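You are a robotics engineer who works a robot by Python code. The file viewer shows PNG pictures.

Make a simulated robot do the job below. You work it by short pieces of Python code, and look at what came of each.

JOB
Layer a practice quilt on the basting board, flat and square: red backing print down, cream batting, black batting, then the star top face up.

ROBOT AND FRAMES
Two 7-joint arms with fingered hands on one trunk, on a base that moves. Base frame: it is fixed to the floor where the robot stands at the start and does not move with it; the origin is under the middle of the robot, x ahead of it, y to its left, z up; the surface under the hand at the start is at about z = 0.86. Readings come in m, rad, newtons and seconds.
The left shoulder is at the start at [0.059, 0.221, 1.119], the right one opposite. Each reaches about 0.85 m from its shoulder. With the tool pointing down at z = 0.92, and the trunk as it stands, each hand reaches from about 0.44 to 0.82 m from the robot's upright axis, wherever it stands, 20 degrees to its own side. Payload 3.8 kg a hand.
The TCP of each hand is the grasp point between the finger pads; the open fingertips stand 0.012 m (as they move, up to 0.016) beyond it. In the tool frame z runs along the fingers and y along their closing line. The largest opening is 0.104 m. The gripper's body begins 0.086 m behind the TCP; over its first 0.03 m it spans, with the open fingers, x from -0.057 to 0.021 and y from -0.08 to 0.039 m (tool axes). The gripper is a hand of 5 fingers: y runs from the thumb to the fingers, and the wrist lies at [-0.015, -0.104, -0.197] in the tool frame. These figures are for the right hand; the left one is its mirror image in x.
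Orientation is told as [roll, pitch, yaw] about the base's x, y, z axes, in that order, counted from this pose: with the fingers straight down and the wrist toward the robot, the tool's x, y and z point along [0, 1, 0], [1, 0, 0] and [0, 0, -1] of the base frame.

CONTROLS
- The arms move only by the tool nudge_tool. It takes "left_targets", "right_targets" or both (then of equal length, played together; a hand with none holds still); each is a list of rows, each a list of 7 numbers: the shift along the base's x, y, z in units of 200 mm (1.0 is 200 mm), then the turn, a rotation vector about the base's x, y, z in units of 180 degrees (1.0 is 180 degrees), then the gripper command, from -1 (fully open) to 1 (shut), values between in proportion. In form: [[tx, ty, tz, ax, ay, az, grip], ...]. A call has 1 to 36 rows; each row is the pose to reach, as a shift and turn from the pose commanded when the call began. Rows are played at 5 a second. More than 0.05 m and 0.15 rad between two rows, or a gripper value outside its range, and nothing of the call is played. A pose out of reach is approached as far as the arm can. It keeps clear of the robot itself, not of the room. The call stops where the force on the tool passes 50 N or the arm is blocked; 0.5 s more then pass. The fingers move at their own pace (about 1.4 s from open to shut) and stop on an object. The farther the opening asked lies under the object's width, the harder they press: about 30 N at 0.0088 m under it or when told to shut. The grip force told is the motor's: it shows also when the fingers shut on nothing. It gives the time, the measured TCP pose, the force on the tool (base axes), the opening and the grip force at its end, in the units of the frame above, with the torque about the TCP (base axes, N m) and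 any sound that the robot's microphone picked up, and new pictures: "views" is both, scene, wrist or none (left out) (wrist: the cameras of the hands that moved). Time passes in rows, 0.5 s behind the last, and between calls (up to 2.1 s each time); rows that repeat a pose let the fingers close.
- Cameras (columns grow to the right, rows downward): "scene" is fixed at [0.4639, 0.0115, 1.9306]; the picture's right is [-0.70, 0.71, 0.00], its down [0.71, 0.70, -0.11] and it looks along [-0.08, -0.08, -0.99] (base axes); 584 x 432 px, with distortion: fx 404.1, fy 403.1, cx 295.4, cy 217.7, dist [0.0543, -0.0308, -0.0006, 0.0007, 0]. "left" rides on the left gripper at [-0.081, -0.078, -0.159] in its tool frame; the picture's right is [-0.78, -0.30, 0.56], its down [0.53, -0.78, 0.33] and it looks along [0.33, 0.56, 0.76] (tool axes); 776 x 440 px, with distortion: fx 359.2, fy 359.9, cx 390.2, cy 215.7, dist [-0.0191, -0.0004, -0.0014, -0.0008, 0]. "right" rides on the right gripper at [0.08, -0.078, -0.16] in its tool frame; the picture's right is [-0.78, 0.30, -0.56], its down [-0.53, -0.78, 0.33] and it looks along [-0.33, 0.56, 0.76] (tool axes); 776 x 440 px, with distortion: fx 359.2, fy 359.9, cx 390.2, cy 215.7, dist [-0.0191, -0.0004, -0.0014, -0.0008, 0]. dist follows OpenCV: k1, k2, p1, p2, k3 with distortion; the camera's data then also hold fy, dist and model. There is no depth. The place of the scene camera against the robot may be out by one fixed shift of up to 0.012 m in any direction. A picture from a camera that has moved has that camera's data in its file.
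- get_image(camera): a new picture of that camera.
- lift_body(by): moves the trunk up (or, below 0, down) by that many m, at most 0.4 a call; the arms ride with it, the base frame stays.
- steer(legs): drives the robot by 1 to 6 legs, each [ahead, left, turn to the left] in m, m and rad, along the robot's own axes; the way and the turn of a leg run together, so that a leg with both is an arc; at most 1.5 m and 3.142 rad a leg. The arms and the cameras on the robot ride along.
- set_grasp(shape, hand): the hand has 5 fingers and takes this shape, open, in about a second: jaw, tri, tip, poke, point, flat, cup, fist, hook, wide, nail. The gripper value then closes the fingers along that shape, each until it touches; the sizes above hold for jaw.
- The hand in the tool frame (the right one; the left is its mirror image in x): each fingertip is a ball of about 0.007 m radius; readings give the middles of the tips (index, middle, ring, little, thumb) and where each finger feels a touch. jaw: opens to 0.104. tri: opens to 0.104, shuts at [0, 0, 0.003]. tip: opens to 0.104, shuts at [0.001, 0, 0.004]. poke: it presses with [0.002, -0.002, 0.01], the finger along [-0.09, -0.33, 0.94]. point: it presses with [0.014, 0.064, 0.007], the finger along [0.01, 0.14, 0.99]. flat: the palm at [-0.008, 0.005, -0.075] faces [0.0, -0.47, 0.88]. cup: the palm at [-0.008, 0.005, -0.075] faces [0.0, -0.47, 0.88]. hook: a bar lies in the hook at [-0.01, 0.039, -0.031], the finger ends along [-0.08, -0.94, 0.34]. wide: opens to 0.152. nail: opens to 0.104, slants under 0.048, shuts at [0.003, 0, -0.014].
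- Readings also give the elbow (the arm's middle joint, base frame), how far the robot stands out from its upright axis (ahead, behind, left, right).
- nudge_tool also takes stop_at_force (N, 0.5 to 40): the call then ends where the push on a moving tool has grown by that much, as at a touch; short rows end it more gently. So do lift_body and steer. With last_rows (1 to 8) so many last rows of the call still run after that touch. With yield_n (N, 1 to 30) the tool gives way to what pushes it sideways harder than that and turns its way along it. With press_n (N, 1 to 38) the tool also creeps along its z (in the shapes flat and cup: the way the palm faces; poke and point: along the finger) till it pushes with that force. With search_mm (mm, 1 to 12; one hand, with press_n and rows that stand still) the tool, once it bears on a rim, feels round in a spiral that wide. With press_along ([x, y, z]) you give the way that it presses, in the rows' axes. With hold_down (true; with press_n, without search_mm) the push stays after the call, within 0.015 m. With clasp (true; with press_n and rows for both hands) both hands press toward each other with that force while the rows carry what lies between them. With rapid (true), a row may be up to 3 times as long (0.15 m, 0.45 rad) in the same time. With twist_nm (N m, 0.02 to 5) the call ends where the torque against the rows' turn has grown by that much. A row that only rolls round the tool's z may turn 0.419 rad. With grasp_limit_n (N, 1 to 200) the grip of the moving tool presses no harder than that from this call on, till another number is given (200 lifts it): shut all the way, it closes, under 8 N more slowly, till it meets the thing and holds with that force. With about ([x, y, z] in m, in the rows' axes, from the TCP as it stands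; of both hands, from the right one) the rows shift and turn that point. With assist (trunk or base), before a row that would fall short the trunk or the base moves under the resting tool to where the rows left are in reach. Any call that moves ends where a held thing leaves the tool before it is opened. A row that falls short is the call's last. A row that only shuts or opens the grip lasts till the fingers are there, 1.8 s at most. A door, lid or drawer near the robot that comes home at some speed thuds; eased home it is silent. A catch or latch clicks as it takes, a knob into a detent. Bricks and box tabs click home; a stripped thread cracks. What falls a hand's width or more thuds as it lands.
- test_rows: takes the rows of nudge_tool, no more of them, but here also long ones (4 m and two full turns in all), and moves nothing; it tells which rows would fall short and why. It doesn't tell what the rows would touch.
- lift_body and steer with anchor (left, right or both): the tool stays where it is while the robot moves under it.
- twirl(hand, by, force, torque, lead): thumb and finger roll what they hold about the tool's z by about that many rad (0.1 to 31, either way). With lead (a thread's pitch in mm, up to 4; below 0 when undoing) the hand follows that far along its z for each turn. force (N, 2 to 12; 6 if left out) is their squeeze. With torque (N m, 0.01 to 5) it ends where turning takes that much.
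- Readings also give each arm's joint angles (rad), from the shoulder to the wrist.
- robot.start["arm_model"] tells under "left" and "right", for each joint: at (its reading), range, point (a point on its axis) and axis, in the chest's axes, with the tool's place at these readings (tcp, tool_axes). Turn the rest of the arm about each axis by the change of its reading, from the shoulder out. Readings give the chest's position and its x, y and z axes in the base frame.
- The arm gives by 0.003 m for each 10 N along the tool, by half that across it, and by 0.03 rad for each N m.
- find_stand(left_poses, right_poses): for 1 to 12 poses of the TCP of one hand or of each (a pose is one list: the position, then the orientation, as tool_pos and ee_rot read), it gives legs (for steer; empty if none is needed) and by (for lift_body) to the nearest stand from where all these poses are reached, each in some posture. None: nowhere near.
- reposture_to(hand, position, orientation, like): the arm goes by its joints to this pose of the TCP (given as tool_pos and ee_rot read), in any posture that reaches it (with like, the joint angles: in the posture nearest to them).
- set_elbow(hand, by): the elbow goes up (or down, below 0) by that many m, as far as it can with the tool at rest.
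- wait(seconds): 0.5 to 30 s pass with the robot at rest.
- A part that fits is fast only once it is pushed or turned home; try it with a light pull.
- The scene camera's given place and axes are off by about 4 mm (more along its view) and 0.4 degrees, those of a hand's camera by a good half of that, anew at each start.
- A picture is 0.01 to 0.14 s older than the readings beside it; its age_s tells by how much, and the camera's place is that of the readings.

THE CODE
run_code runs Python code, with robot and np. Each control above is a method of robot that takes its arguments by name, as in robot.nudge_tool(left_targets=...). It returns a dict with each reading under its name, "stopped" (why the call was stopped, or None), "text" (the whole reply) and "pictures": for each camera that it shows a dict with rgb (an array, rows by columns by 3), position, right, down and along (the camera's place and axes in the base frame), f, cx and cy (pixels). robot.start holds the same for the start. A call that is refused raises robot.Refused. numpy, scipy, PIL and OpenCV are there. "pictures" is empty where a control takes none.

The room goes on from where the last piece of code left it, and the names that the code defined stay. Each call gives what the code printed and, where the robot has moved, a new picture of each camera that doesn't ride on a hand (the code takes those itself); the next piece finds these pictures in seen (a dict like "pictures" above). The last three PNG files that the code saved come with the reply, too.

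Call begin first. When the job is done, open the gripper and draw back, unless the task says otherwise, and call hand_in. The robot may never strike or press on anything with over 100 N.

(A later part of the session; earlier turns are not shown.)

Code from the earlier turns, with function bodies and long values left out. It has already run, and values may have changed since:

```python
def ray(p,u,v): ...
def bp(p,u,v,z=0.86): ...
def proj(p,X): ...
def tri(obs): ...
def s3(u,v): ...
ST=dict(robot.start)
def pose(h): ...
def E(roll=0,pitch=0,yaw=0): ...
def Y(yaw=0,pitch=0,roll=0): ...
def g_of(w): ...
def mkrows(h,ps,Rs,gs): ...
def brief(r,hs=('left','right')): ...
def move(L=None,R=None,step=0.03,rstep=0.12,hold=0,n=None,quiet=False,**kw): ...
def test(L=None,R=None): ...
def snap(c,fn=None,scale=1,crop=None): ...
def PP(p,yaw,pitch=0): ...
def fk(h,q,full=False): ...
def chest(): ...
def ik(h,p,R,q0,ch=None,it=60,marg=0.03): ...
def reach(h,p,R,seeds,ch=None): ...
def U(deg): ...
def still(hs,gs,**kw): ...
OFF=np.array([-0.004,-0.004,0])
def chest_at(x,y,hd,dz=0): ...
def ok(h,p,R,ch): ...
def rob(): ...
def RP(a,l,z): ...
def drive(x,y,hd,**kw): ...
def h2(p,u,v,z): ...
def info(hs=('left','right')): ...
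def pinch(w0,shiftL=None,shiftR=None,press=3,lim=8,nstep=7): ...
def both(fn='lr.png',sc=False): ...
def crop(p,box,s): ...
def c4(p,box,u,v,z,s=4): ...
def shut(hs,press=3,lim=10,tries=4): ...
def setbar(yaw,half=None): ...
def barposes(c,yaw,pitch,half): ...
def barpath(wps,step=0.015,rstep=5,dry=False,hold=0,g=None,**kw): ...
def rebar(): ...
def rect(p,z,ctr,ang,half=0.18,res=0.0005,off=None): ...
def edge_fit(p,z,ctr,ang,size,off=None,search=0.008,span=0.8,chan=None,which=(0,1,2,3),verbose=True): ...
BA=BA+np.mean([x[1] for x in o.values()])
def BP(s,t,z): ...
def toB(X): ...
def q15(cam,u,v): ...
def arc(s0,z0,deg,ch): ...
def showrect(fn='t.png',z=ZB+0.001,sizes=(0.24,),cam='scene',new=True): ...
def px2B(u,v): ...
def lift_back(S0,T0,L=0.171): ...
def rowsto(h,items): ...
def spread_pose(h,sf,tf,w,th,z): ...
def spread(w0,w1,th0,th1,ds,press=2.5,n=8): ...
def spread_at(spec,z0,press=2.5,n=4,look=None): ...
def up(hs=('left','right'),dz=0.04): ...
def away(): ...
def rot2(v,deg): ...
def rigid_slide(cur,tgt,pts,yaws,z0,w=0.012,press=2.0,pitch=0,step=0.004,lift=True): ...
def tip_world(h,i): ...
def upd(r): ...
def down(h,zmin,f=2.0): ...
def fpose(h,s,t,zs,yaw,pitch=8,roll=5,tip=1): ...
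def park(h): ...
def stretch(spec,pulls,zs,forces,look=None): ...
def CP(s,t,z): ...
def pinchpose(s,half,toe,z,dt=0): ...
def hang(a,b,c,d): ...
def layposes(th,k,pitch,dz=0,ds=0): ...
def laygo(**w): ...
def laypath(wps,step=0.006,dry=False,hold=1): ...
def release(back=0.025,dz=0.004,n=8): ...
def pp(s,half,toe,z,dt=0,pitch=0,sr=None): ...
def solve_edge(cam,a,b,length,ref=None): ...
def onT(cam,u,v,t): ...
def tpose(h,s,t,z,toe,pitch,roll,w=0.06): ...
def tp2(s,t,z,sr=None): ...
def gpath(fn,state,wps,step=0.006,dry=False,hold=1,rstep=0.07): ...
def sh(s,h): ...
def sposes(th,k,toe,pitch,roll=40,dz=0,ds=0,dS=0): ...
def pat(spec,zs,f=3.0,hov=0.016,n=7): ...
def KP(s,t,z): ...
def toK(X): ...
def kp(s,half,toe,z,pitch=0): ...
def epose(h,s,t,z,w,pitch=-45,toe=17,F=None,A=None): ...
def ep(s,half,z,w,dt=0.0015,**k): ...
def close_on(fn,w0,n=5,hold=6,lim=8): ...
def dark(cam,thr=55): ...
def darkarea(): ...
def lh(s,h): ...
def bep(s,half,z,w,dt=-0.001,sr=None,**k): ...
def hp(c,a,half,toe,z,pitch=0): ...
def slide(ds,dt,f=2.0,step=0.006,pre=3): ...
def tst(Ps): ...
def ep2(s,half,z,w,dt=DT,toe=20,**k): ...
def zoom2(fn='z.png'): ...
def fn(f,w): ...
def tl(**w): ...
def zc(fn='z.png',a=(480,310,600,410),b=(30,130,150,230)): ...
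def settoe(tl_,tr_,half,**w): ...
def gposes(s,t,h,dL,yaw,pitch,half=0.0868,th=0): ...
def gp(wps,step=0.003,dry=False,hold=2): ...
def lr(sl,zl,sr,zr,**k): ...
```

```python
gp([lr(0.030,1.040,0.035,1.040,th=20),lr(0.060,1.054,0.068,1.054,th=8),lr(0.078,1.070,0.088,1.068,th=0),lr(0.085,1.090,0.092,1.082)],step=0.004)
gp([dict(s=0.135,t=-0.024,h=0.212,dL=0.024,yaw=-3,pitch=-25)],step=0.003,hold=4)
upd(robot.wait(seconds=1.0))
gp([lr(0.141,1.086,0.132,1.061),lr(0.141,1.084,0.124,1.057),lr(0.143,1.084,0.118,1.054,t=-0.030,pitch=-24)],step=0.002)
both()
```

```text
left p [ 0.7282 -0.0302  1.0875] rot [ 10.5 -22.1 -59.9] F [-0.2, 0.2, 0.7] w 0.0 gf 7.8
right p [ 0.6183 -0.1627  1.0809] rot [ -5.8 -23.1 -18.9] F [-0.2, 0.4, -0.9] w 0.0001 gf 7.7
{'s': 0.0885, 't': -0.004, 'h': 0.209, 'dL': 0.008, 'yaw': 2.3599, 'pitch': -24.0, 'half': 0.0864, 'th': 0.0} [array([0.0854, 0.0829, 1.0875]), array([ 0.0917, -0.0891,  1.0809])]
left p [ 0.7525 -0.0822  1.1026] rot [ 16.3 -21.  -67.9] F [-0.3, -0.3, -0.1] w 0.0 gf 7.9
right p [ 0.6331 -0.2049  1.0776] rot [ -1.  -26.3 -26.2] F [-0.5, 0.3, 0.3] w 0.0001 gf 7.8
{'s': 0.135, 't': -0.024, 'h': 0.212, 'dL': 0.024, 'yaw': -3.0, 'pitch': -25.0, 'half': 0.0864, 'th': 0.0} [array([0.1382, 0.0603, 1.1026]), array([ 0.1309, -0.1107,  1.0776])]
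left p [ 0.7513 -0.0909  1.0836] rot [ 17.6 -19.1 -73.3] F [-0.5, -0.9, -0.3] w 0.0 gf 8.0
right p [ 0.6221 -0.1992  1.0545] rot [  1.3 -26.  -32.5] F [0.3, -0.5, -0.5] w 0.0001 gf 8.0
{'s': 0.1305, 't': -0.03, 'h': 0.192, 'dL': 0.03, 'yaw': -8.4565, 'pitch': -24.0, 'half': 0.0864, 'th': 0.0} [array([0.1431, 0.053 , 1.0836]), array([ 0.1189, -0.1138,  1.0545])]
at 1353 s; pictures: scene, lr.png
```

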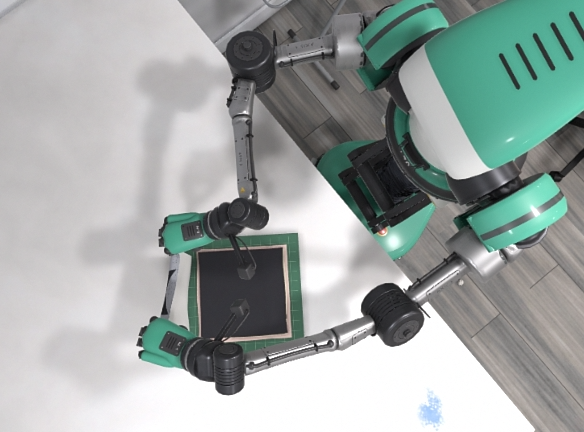

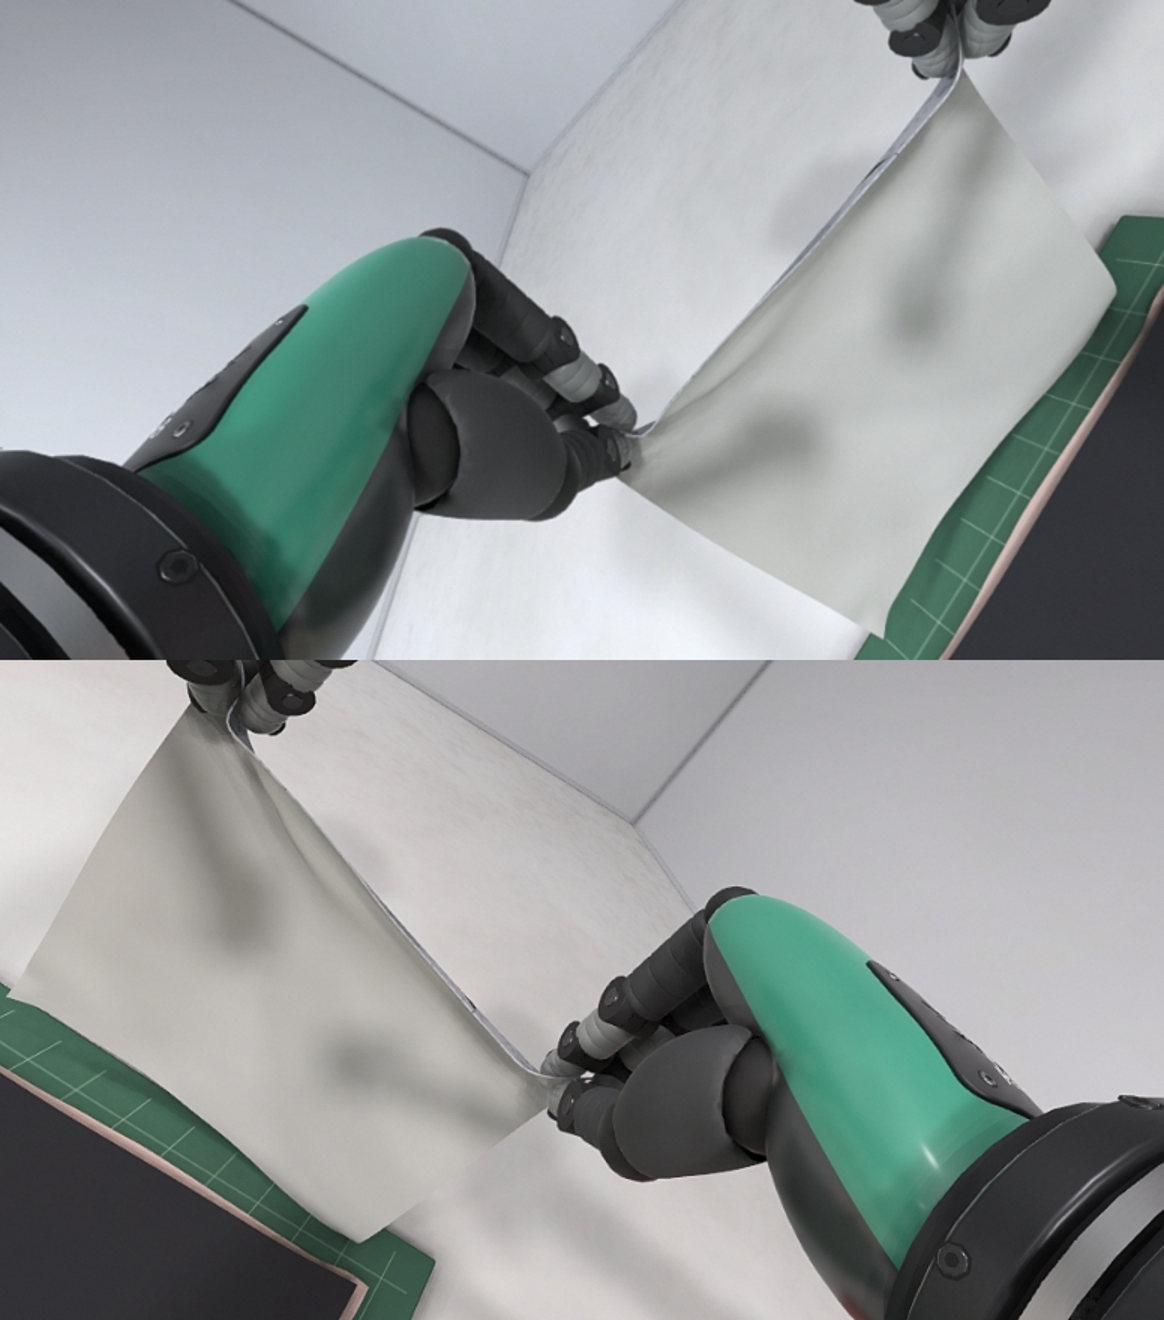

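```python
gp([lr(0.140,1.068,0.112,1.040,t=-0.030),lr(0.115,1.0665,0.098,1.040,pitch=-22)],step=0.002)
gp([lr(0.092,1.0645,0.082,1.039),lr(0.078,1.0605,0.070,1.037,th=6)],step=0.0015)
both();zc('z.png',a=(490,310,610,410),b=(10,140,130,240))
```

```text
left p [ 0.732  -0.07    1.0665] rot [ 16.  -17.6 -69.6] F [-1.0, -0.4, -0.2] w 0.0 gf 8.1
right p [ 0.605  -0.1841  1.0401] rot [  1.2 -23.4 -29.7] F [0.9, 0.4, 0.3] w 0.0001 gf 8.1
{'s': 0.1065, 't': -0.03, 'h': 0.1763, 'dL': 0.0265, 'yaw': -5.7392, 'pitch': -22.0, 'half': 0.0864, 'th': 0.0} [array([0.1147, 0.0557, 1.0665]), array([ 0.0961, -0.114 ,  1.0401])]
left p [ 0.7041 -0.0447  1.0607] rot [ 14.2 -18.2 -65.6] F [-0.4, -0.6, 1.1] w 0.0 gf 7.8
right p [ 0.5866 -0.1695  1.0371] rot [ -0.2 -23.4 -25. ] F [0.4, 1.8, 0.4] w 0.0001 gf 8.1
{'s': 0.074, 't': -0.03, 'h': 0.1718, 'dL': 0.0235, 'yaw': -2.6973, 'pitch': -22.0, 'half': 0.0864, 'th': 6.0} [array([0.0771, 0.056 , 1.0607]), array([ 0.0726, -0.1153,  1.0371])]
at 1364 s; pictures: scene, lr.png, z.png
```

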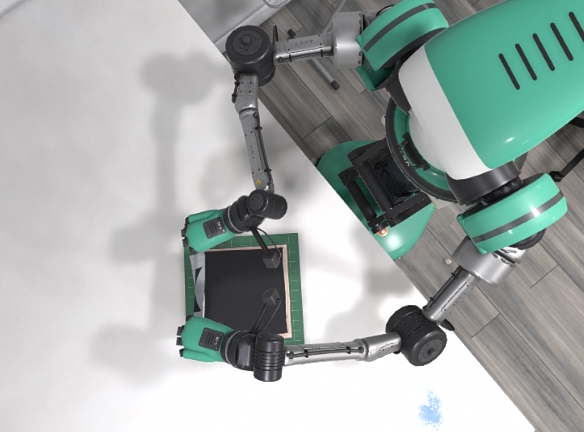

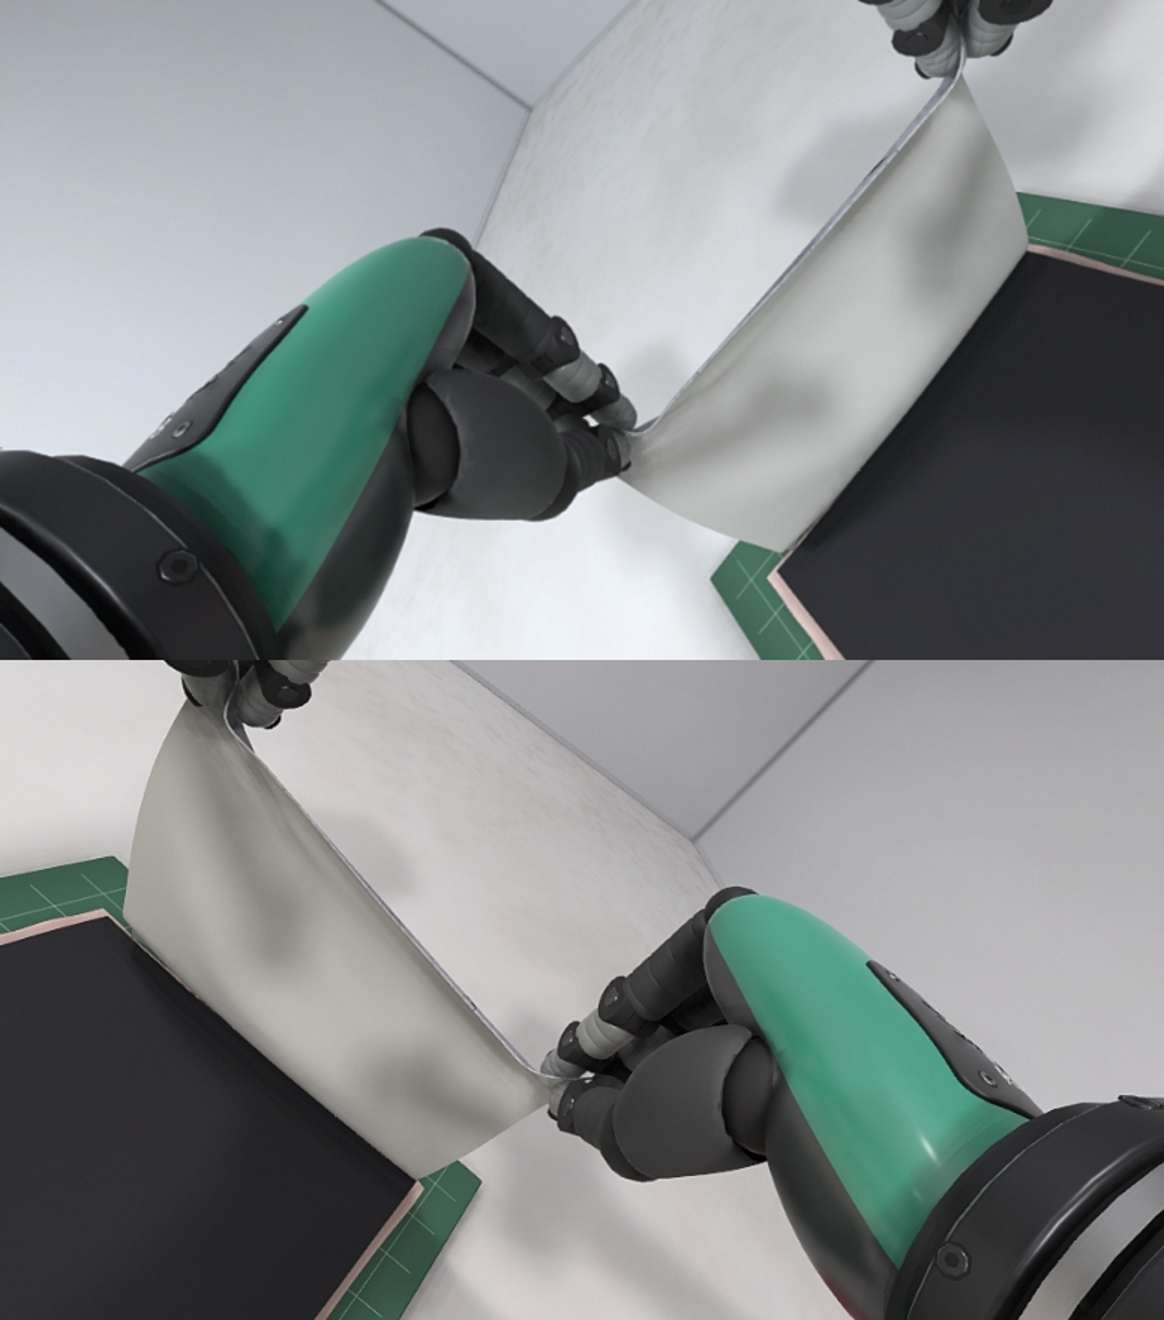

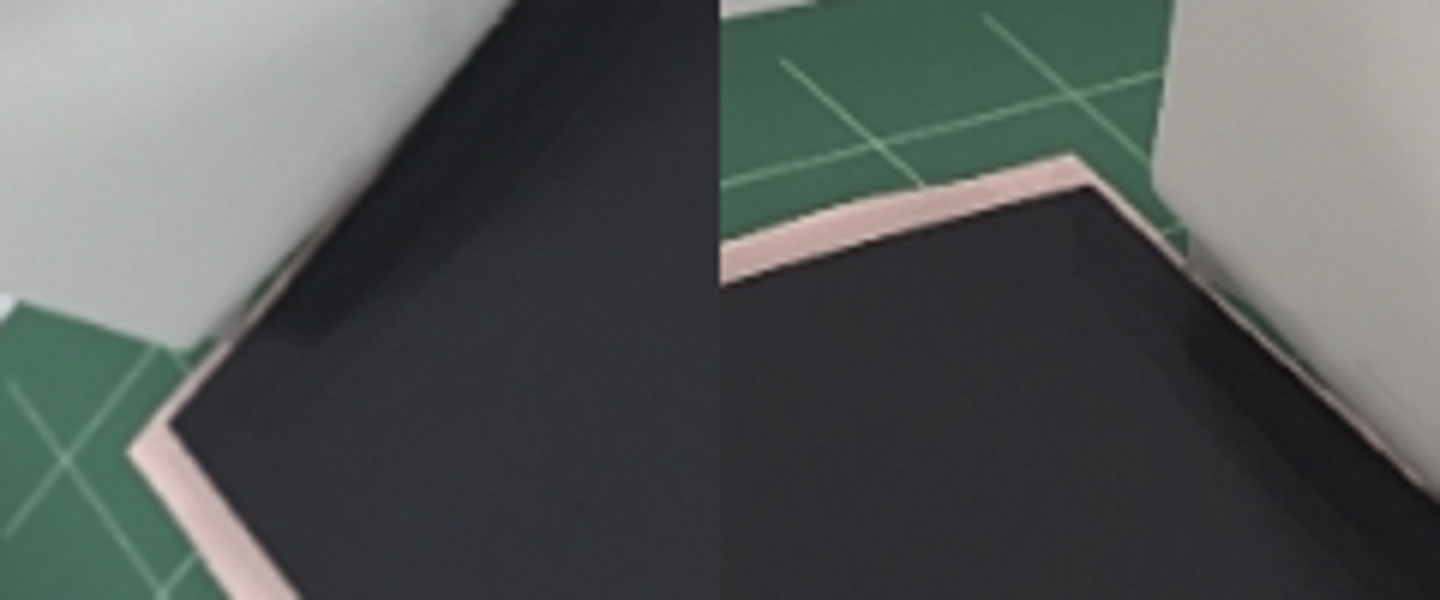

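```python
gp([lr(0.070,1.0605,0.065,1.036,th=8,t=-0.028)],step=0.001)
both();zc('z.png',a=(480,300,600,400),b=(20,130,140,230))
```

```text
left p [ 0.6987 -0.039   1.059 ] rot [ 15.2 -18.3 -64.4] F [-0.3, -1.1, -0.1] w 0.0 gf 8.0
right p [ 0.5829 -0.1652  1.0354] rot [  0.5 -23.1 -24.2] F [0.4, 1.0, 0.0] w 0.0001 gf 7.6
{'s': 0.0675, 't': -0.028, 'h': 0.1712, 'dL': 0.0245, 'yaw': -1.6854, 'pitch': -22.0, 'half': 0.0864, 'th': 8.0} [array([0.0693, 0.0567, 1.059 ]), array([ 0.067 , -0.1146,  1.0354])]
at 1367 s; pictures: scene, lr.png, z.png
```

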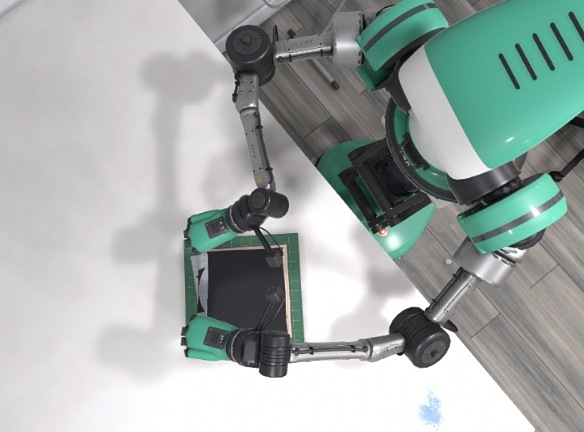

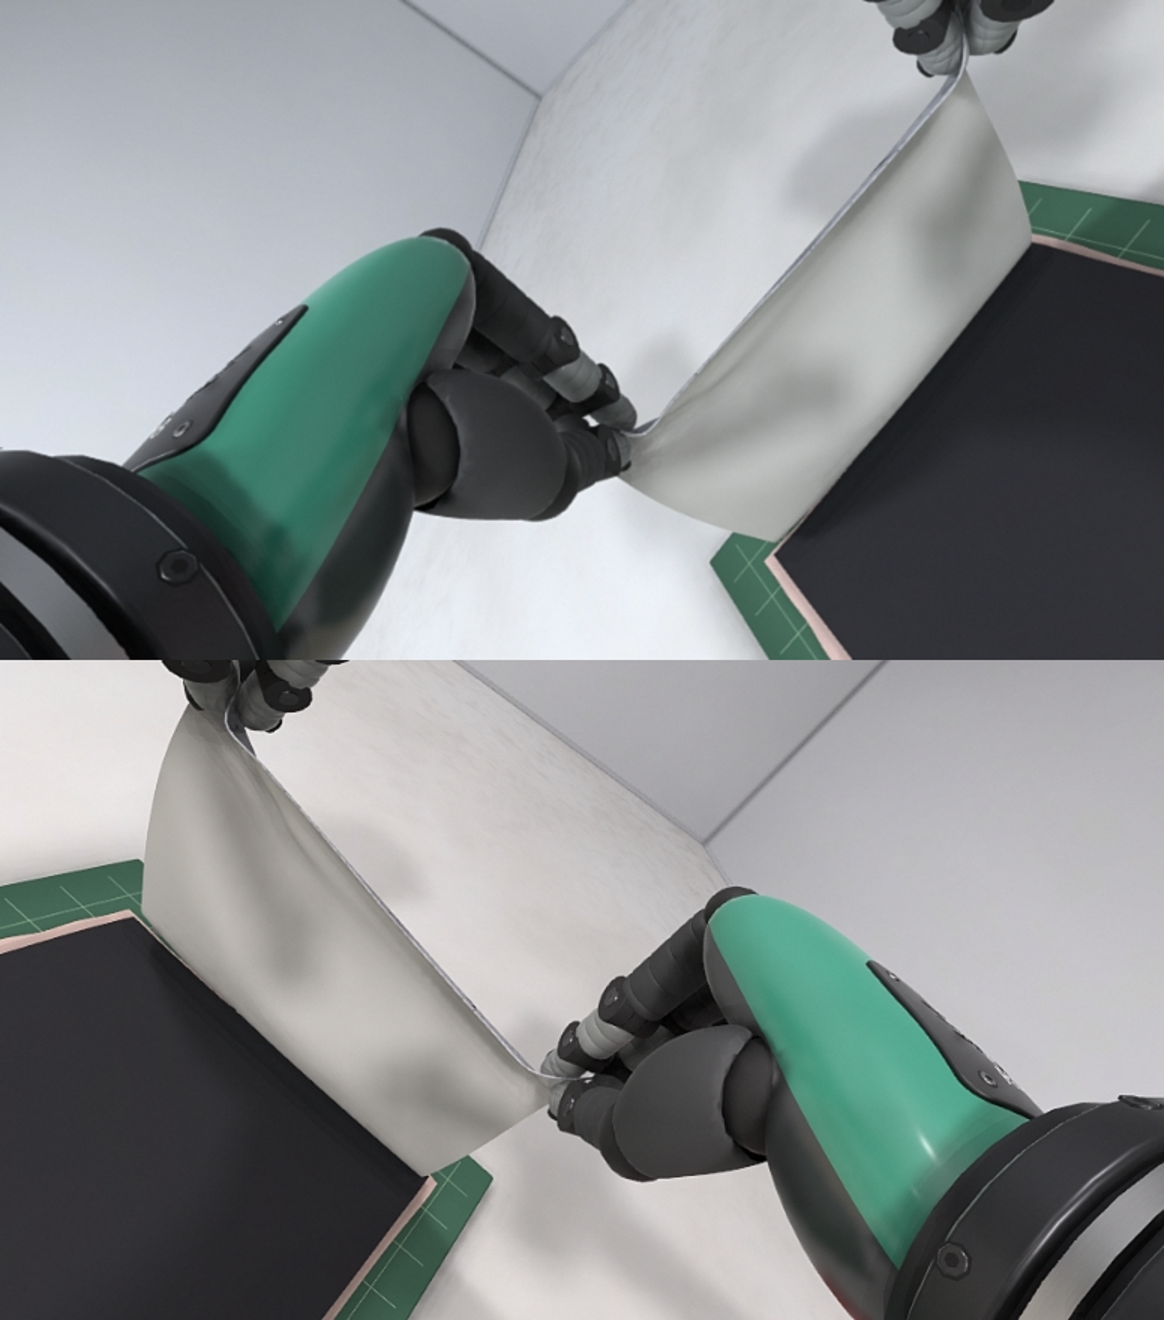

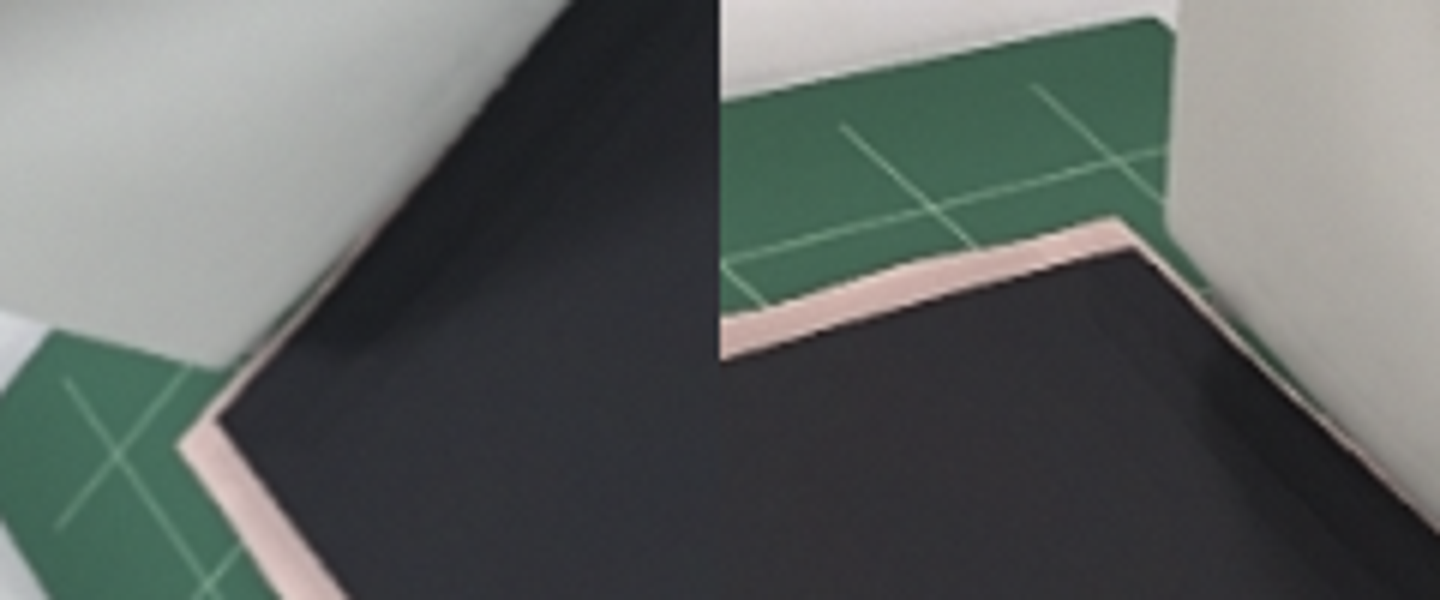

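```python
gp([lr(0.061,1.057,0.060,1.035,t=-0.025),lr(0.052,1.044,0.052,1.032,t=-0.016,th=12)],step=0.0015)
gp([lr(0.038,1.030,0.034,1.026,t=-0.009,th=16),lr(0.024,1.024,0.016,1.024,t=-0.005,th=22)],step=0.002)
both()
showrect('t.png',z=0.875,sizes=(0.2,))
```

```text
left p [ 0.6947 -0.0155  1.045 ] rot [ 11.3 -19.3 -61.4] F [-1.1, -0.7, 0.1] w 0.0 gf 7.8
right p [ 0.58   -0.1459  1.0324] rot [ -4.  -22.2 -20.6] F [0.9, 0.8, 0.2] w 0.0001 gf 7.8
{'s': 0.052, 't': -0.016, 'h': 0.161, 'dL': 0.012, 'yaw': -0.0, 'pitch': -22.0, 'half': 0.0864, 'th': 12.0} [array([0.0506, 0.0715, 1.045 ]), array([ 0.052 , -0.1021,  1.0324])]
left p [0.6799 0.0088 1.0235] rot [  7.  -21.1 -64.1] F [-0.3, 1.0, -1.2] w 0.0 gf 8.1
right p [ 0.5596 -0.1138  1.0249] rot [ -8.  -20.5 -23. ] F [0.6, 0.0, 0.1] w 0.0001 gf 8.4
{'s': 0.02, 't': -0.005, 'h': 0.147, 'dL': 0.0, 'yaw': -2.6973, 'pitch': -22.0, 'half': 0.0864, 'th': 22.0} [array([0.0234, 0.0798, 1.0235]), array([ 0.0154, -0.0918,  1.0249])]
at 1376 s; pictures: scene, lr.png, t.png
```

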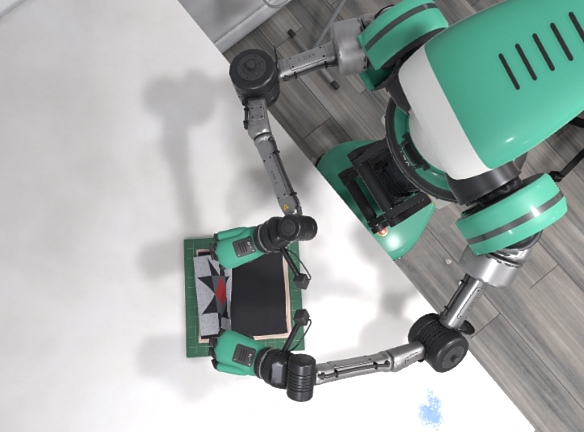

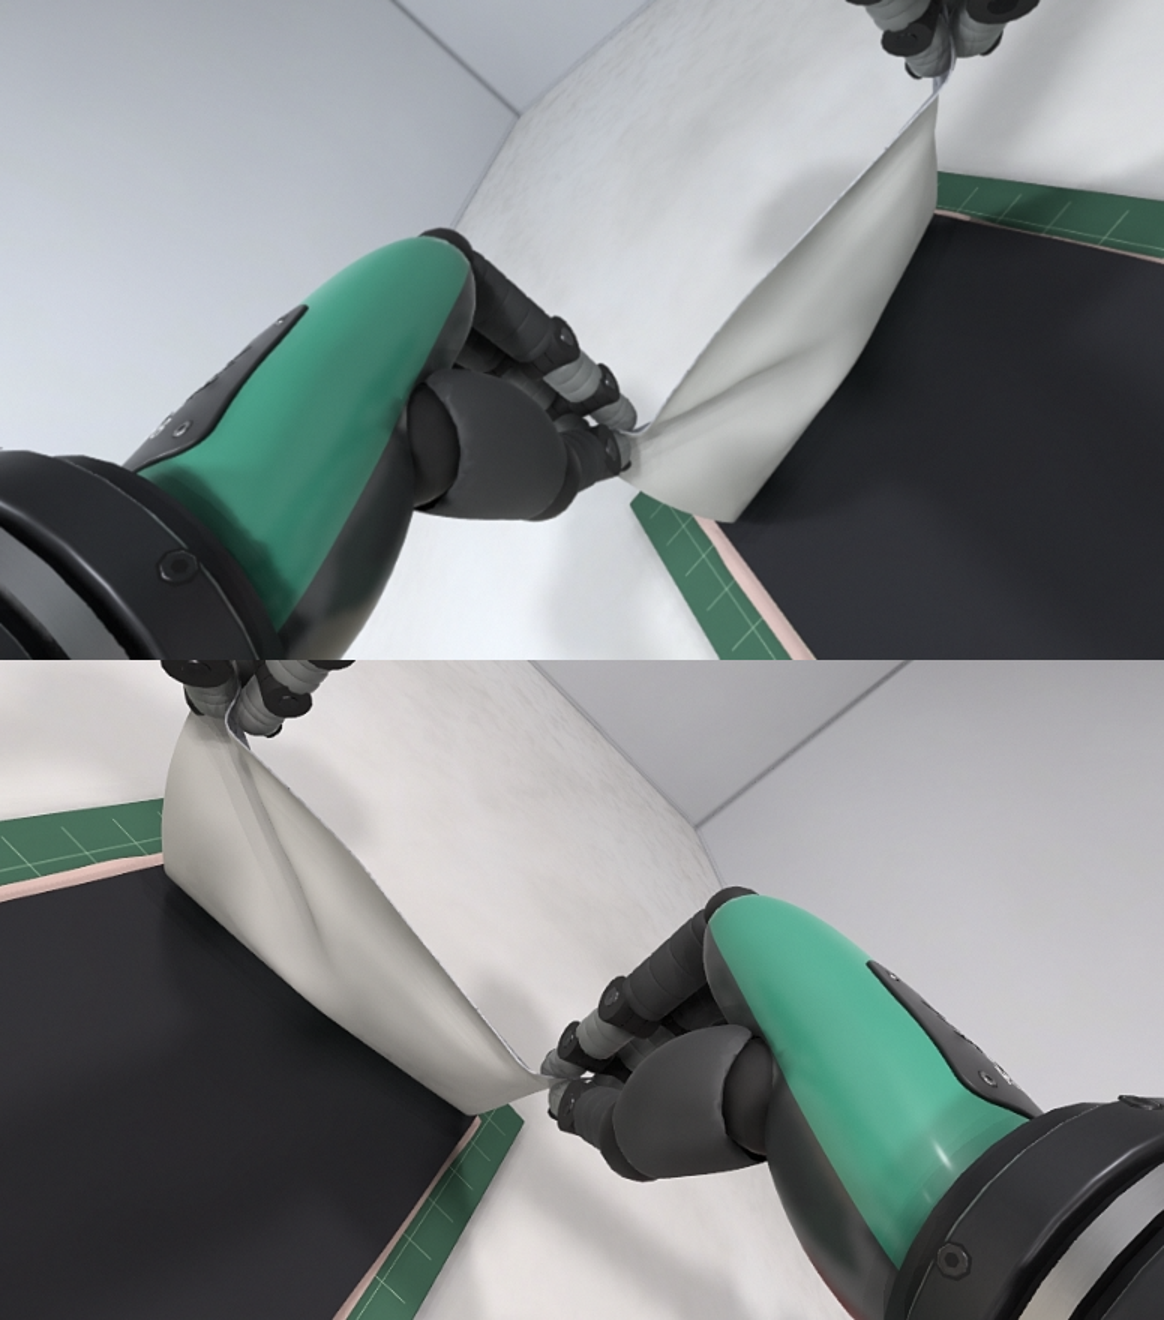

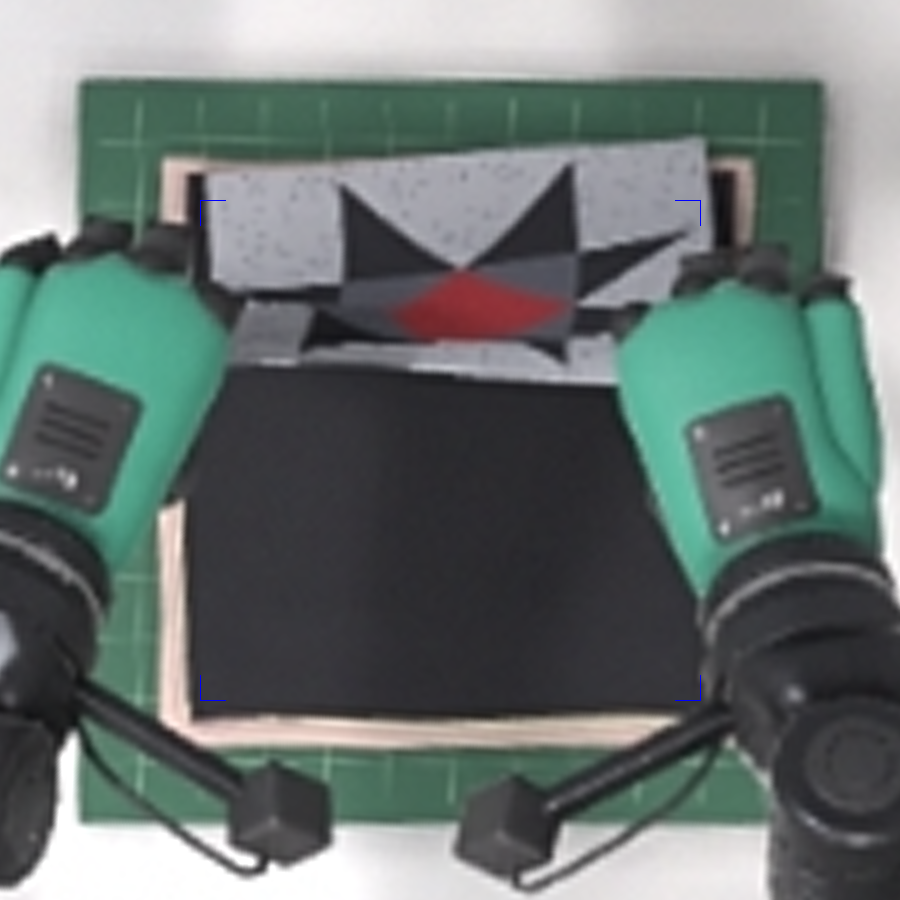

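```python
def far(fn='t.png'):
    p=showrect(fn,z=0.878,sizes=(0.2,))
    o=edge_fit(p,0.878,BP(0.005,-0.003,0),BA,0.2,off=OFF,search=0.016,which=(0,),chan=[0,0,-1],verbose=False)[0]
    s=o[0]+0.005; d=np.tan(np.radians(o[1]))*0.1
    print('far edge s %.4f tilt %.2f  left %.4f right %.4f sd %.4f'%(s,o[1],s-d,s+d,o[2]))
gp([lr(0.020,1.020,0.003,1.024,t=-0.005,th=26,half=0.0868)],step=0.0015)
far()
```

```text
left p [0.6806 0.0114 1.0202] rot [  5.8 -21.4 -66.7] F [-1.0, -0.4, 0.4] w 0.0 gf 7.7
right p [ 0.5505 -0.1031  1.0234] rot [ -9.3 -20.1 -26.2] F [0.1, 0.6, 0.3] w 0.0001 gf 8.0
{'s': 0.0115, 't': -0.005, 'h': 0.145, 'dL': -0.004, 'yaw': -5.7392, 'pitch': -22.0, 'half': 0.0868, 'th': 26.0} [array([0.0222, 0.0822, 1.0202]), array([ 0.0015, -0.0899,  1.0234])]
far edge s 0.1173 tilt -1.62  left 0.1201 right 0.1145 sd 0.0001
at 1379 s; pictures: scene, t.png
```

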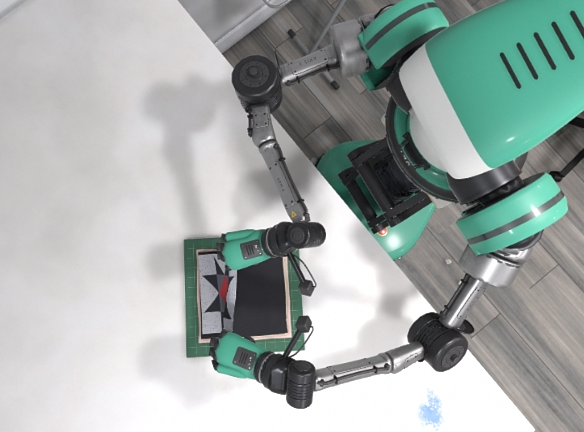

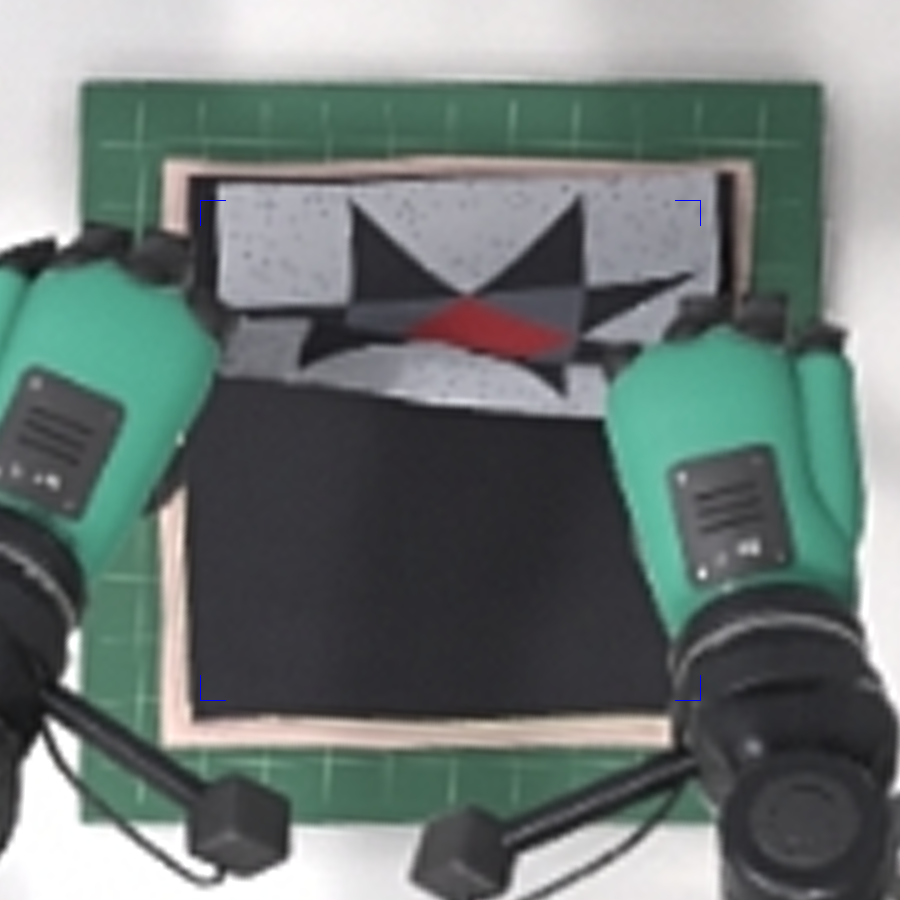

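```python
gp([lr(0.002,1.005,-0.008,1.007,t=-0.002,th=35,pitch=-24),lr(-0.022,0.982,-0.028,0.984,t=-0.001,th=48,pitch=-26)],step=0.003)
print(ST['left_elbow'],ST['right_elbow'],[ST[k] for k in ST if 'joint' in k][:2])
showrect('t.png',z=0.878,sizes=(0.2,))
both()
```

```text
left p [0.6505 0.0425 0.983 ] rot [  8.2 -24.8 -64.2] F [-0.4, -1.3, 0.3] w 0.0 gf 7.5
right p [ 0.529  -0.0827  0.9834] rot [ -9.7 -24.2 -22.2] F [0.6, 0.8, 0.2] w 0.0001 gf 8.1
{'s': -0.025, 't': -0.001, 'h': 0.106, 'dL': -0.002, 'yaw': -2.0226, 'pitch': -26.0, 'half': 0.0868, 'th': 48.0} [array([-0.021 ,  0.0853,  0.983 ]), array([-0.0282, -0.089 ,  0.9834])]
[0.3231, 0.3901, 0.9992] [0.2581, -0.3067, 1.1053] [[0.92, 0.77, -0.529, 1.691, 1.281, -0.932, -0.407], [1.597, 0.293, -1.508, 1.855, 0.387, -1.834, 1.47]]
at 1383 s; pictures: scene, t.png, lr.png
```

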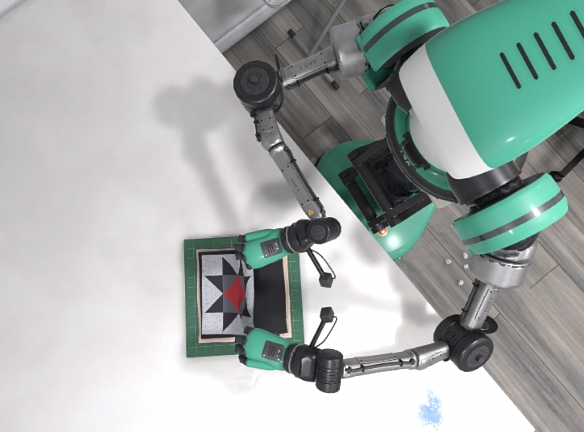

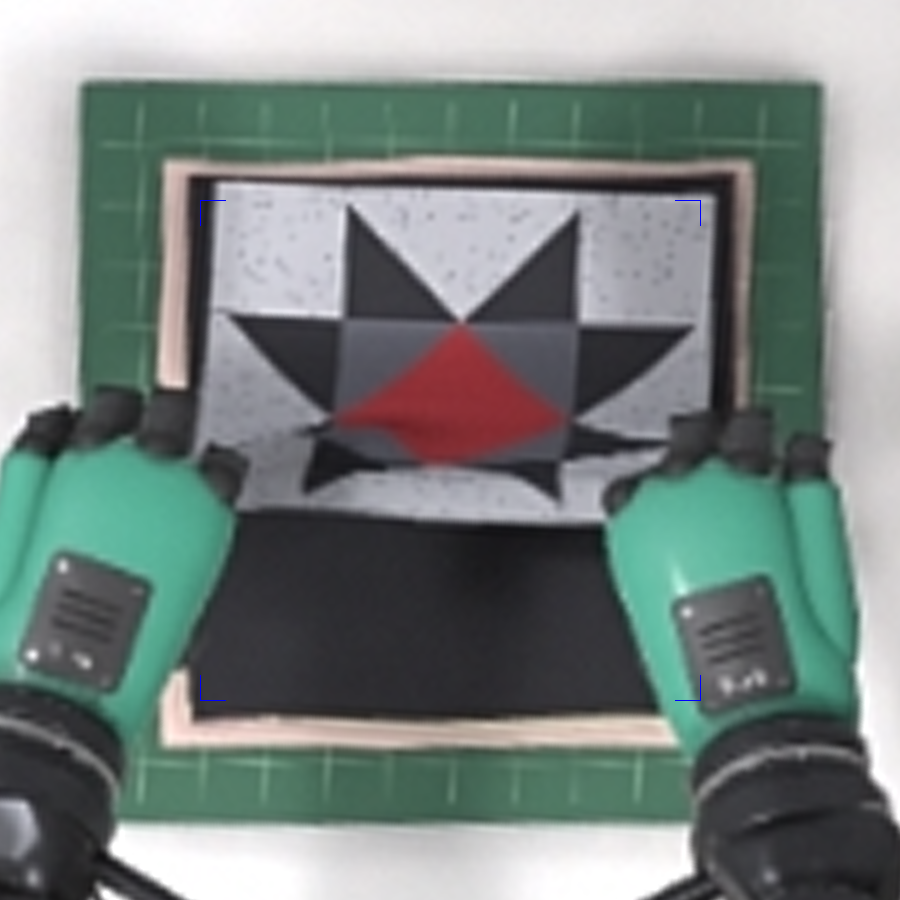

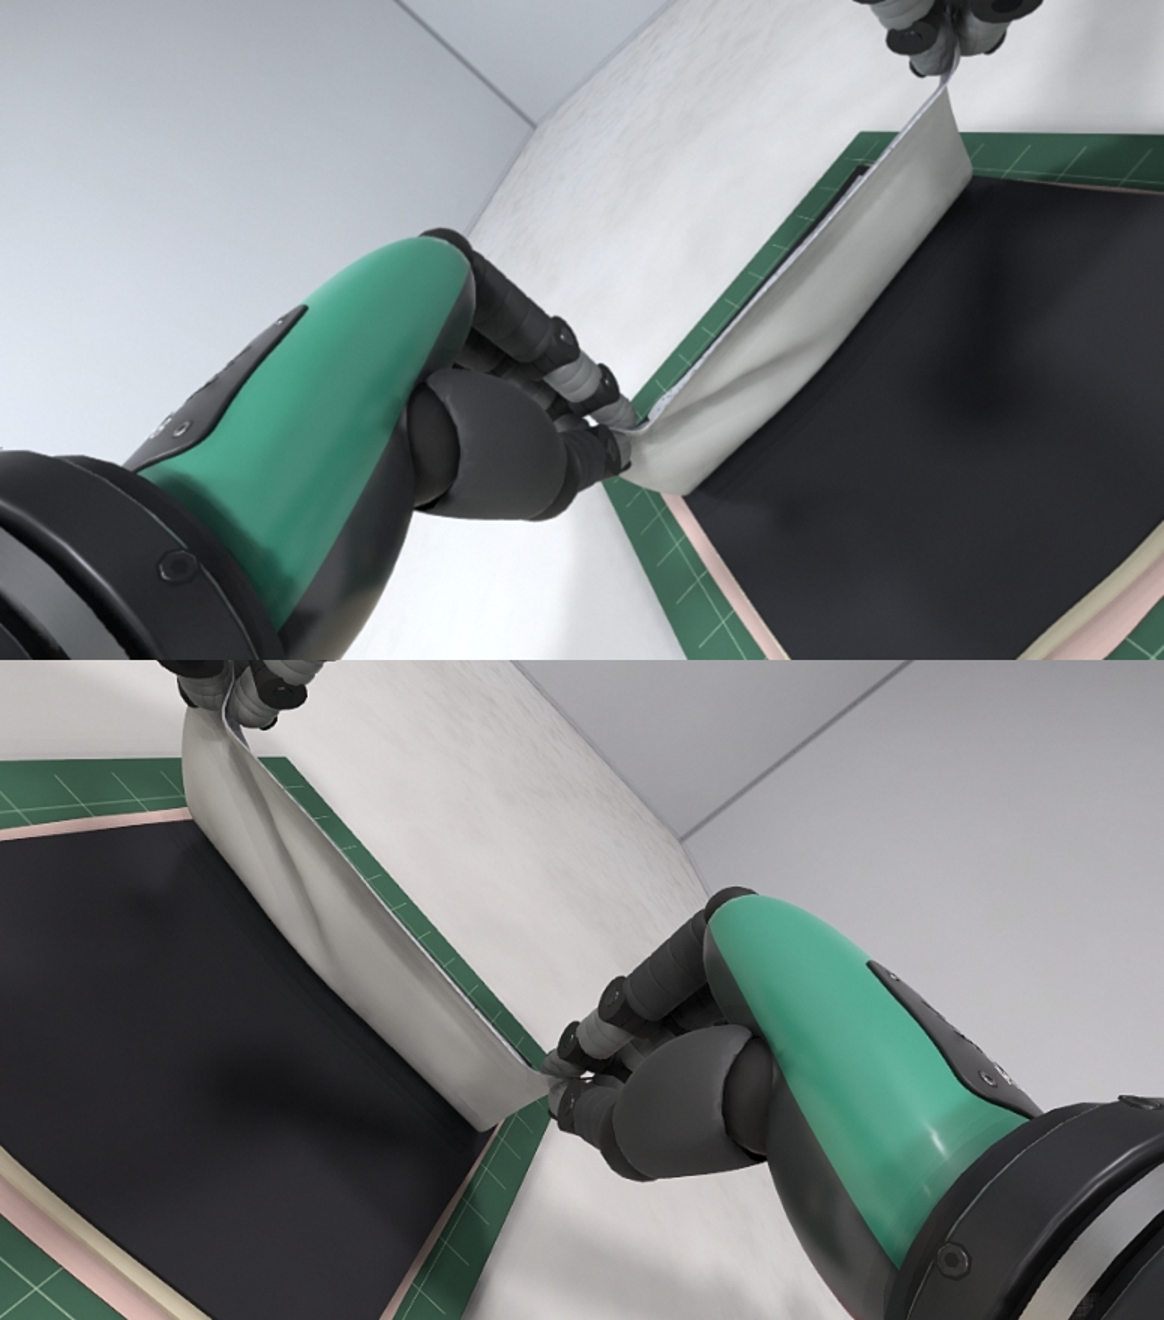

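```python
r=upd(robot.set_elbow(hand='left',by=0.08)); print(ST['left_elbow'],toB(pose('left')[0]))
gp([lr(-0.040,0.966,-0.040,0.966,t=-0.002,th=55,pitch=-28),lr(-0.054,0.948,-0.052,0.948,t=-0.002,th=62,pitch=-30)],step=0.002)
print(ST['left_elbow'],ST['right_elbow'],[ST[k] for k in ST if 'joint' in k][:2])
showrect('t.png',z=0.878,sizes=(0.2,))
```

```text
[0.3274, 0.4281, 1.0767] [-0.0213  0.0854  0.983 ]
left p [0.6258 0.0656 0.9481] rot [ 10.  -28.3 -61.6] F [0.4, -0.8, -0.3] w 0.0 gf 7.9
right p [ 0.5114 -0.0668  0.9488] rot [-10.9 -27.9 -18.6] F [0.2, 1.5, 0.0] w 0.0001 gf 8.3
{'s': -0.053, 't': -0.002, 'h': 0.071, 'dL': 0.0, 'yaw': 0.6741, 'pitch': -30.0, 'half': 0.0868, 'th': 62.0} [array([-0.0548,  0.0861,  0.9481]), array([-0.0519, -0.0889,  0.9488])]
[0.3002, 0.4595, 1.0732] [0.2544, -0.3047, 1.0889] [[1.171, 1.147, -1.115, 1.861, 1.349, -0.431, -0.171], [1.559, 0.284, -1.621, 1.923, 0.272, -1.836, 1.55]]
at 1390 s; pictures: scene, t.png
```

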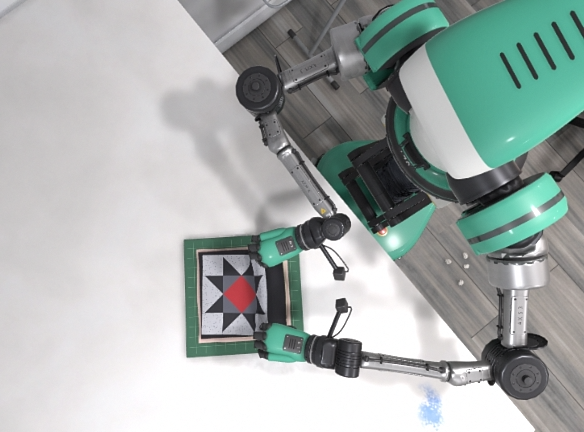

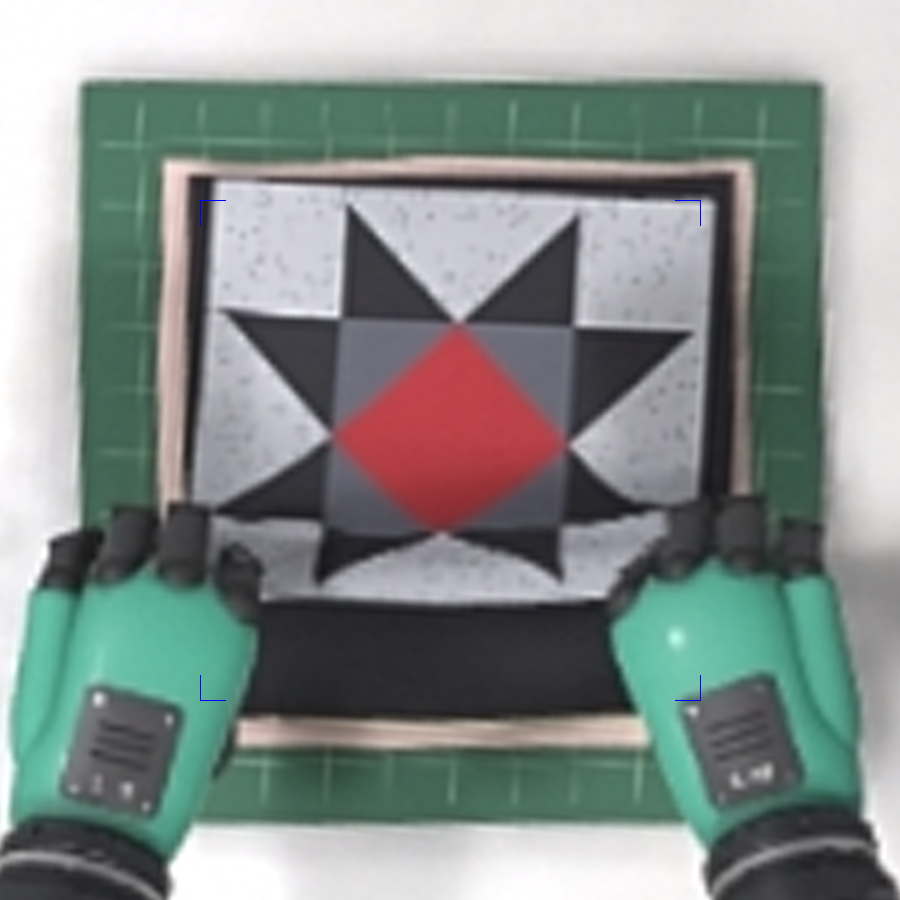

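```python
gp([lr(-0.060,0.947,-0.052,0.946,t=-0.006)],step=0.001)
showrect('t.png',z=0.878,sizes=(0.2,))
both()
```

```text
left p [0.6173 0.0646 0.945 ] rot [ 10.4 -28.1 -59.4] F [-0.1, -1.0, -0.1] w 0.0 gf 8.2
right p [ 0.5093 -0.0703  0.9455] rot [-11.2 -28.4 -15.9] F [-0.1, 0.3, 0.3] w 0.0001 gf 8.1
{'s': -0.056, 't': -0.006, 'h': 0.0695, 'dL': 0.001, 'yaw': 2.6973, 'pitch': -30.0, 'half': 0.0868, 'th': 62.0} [array([-0.0605,  0.0797,  0.945 ]), array([-0.0511, -0.0929,  0.9455])]
at 1392 s; pictures: scene, t.png, lr.png
```

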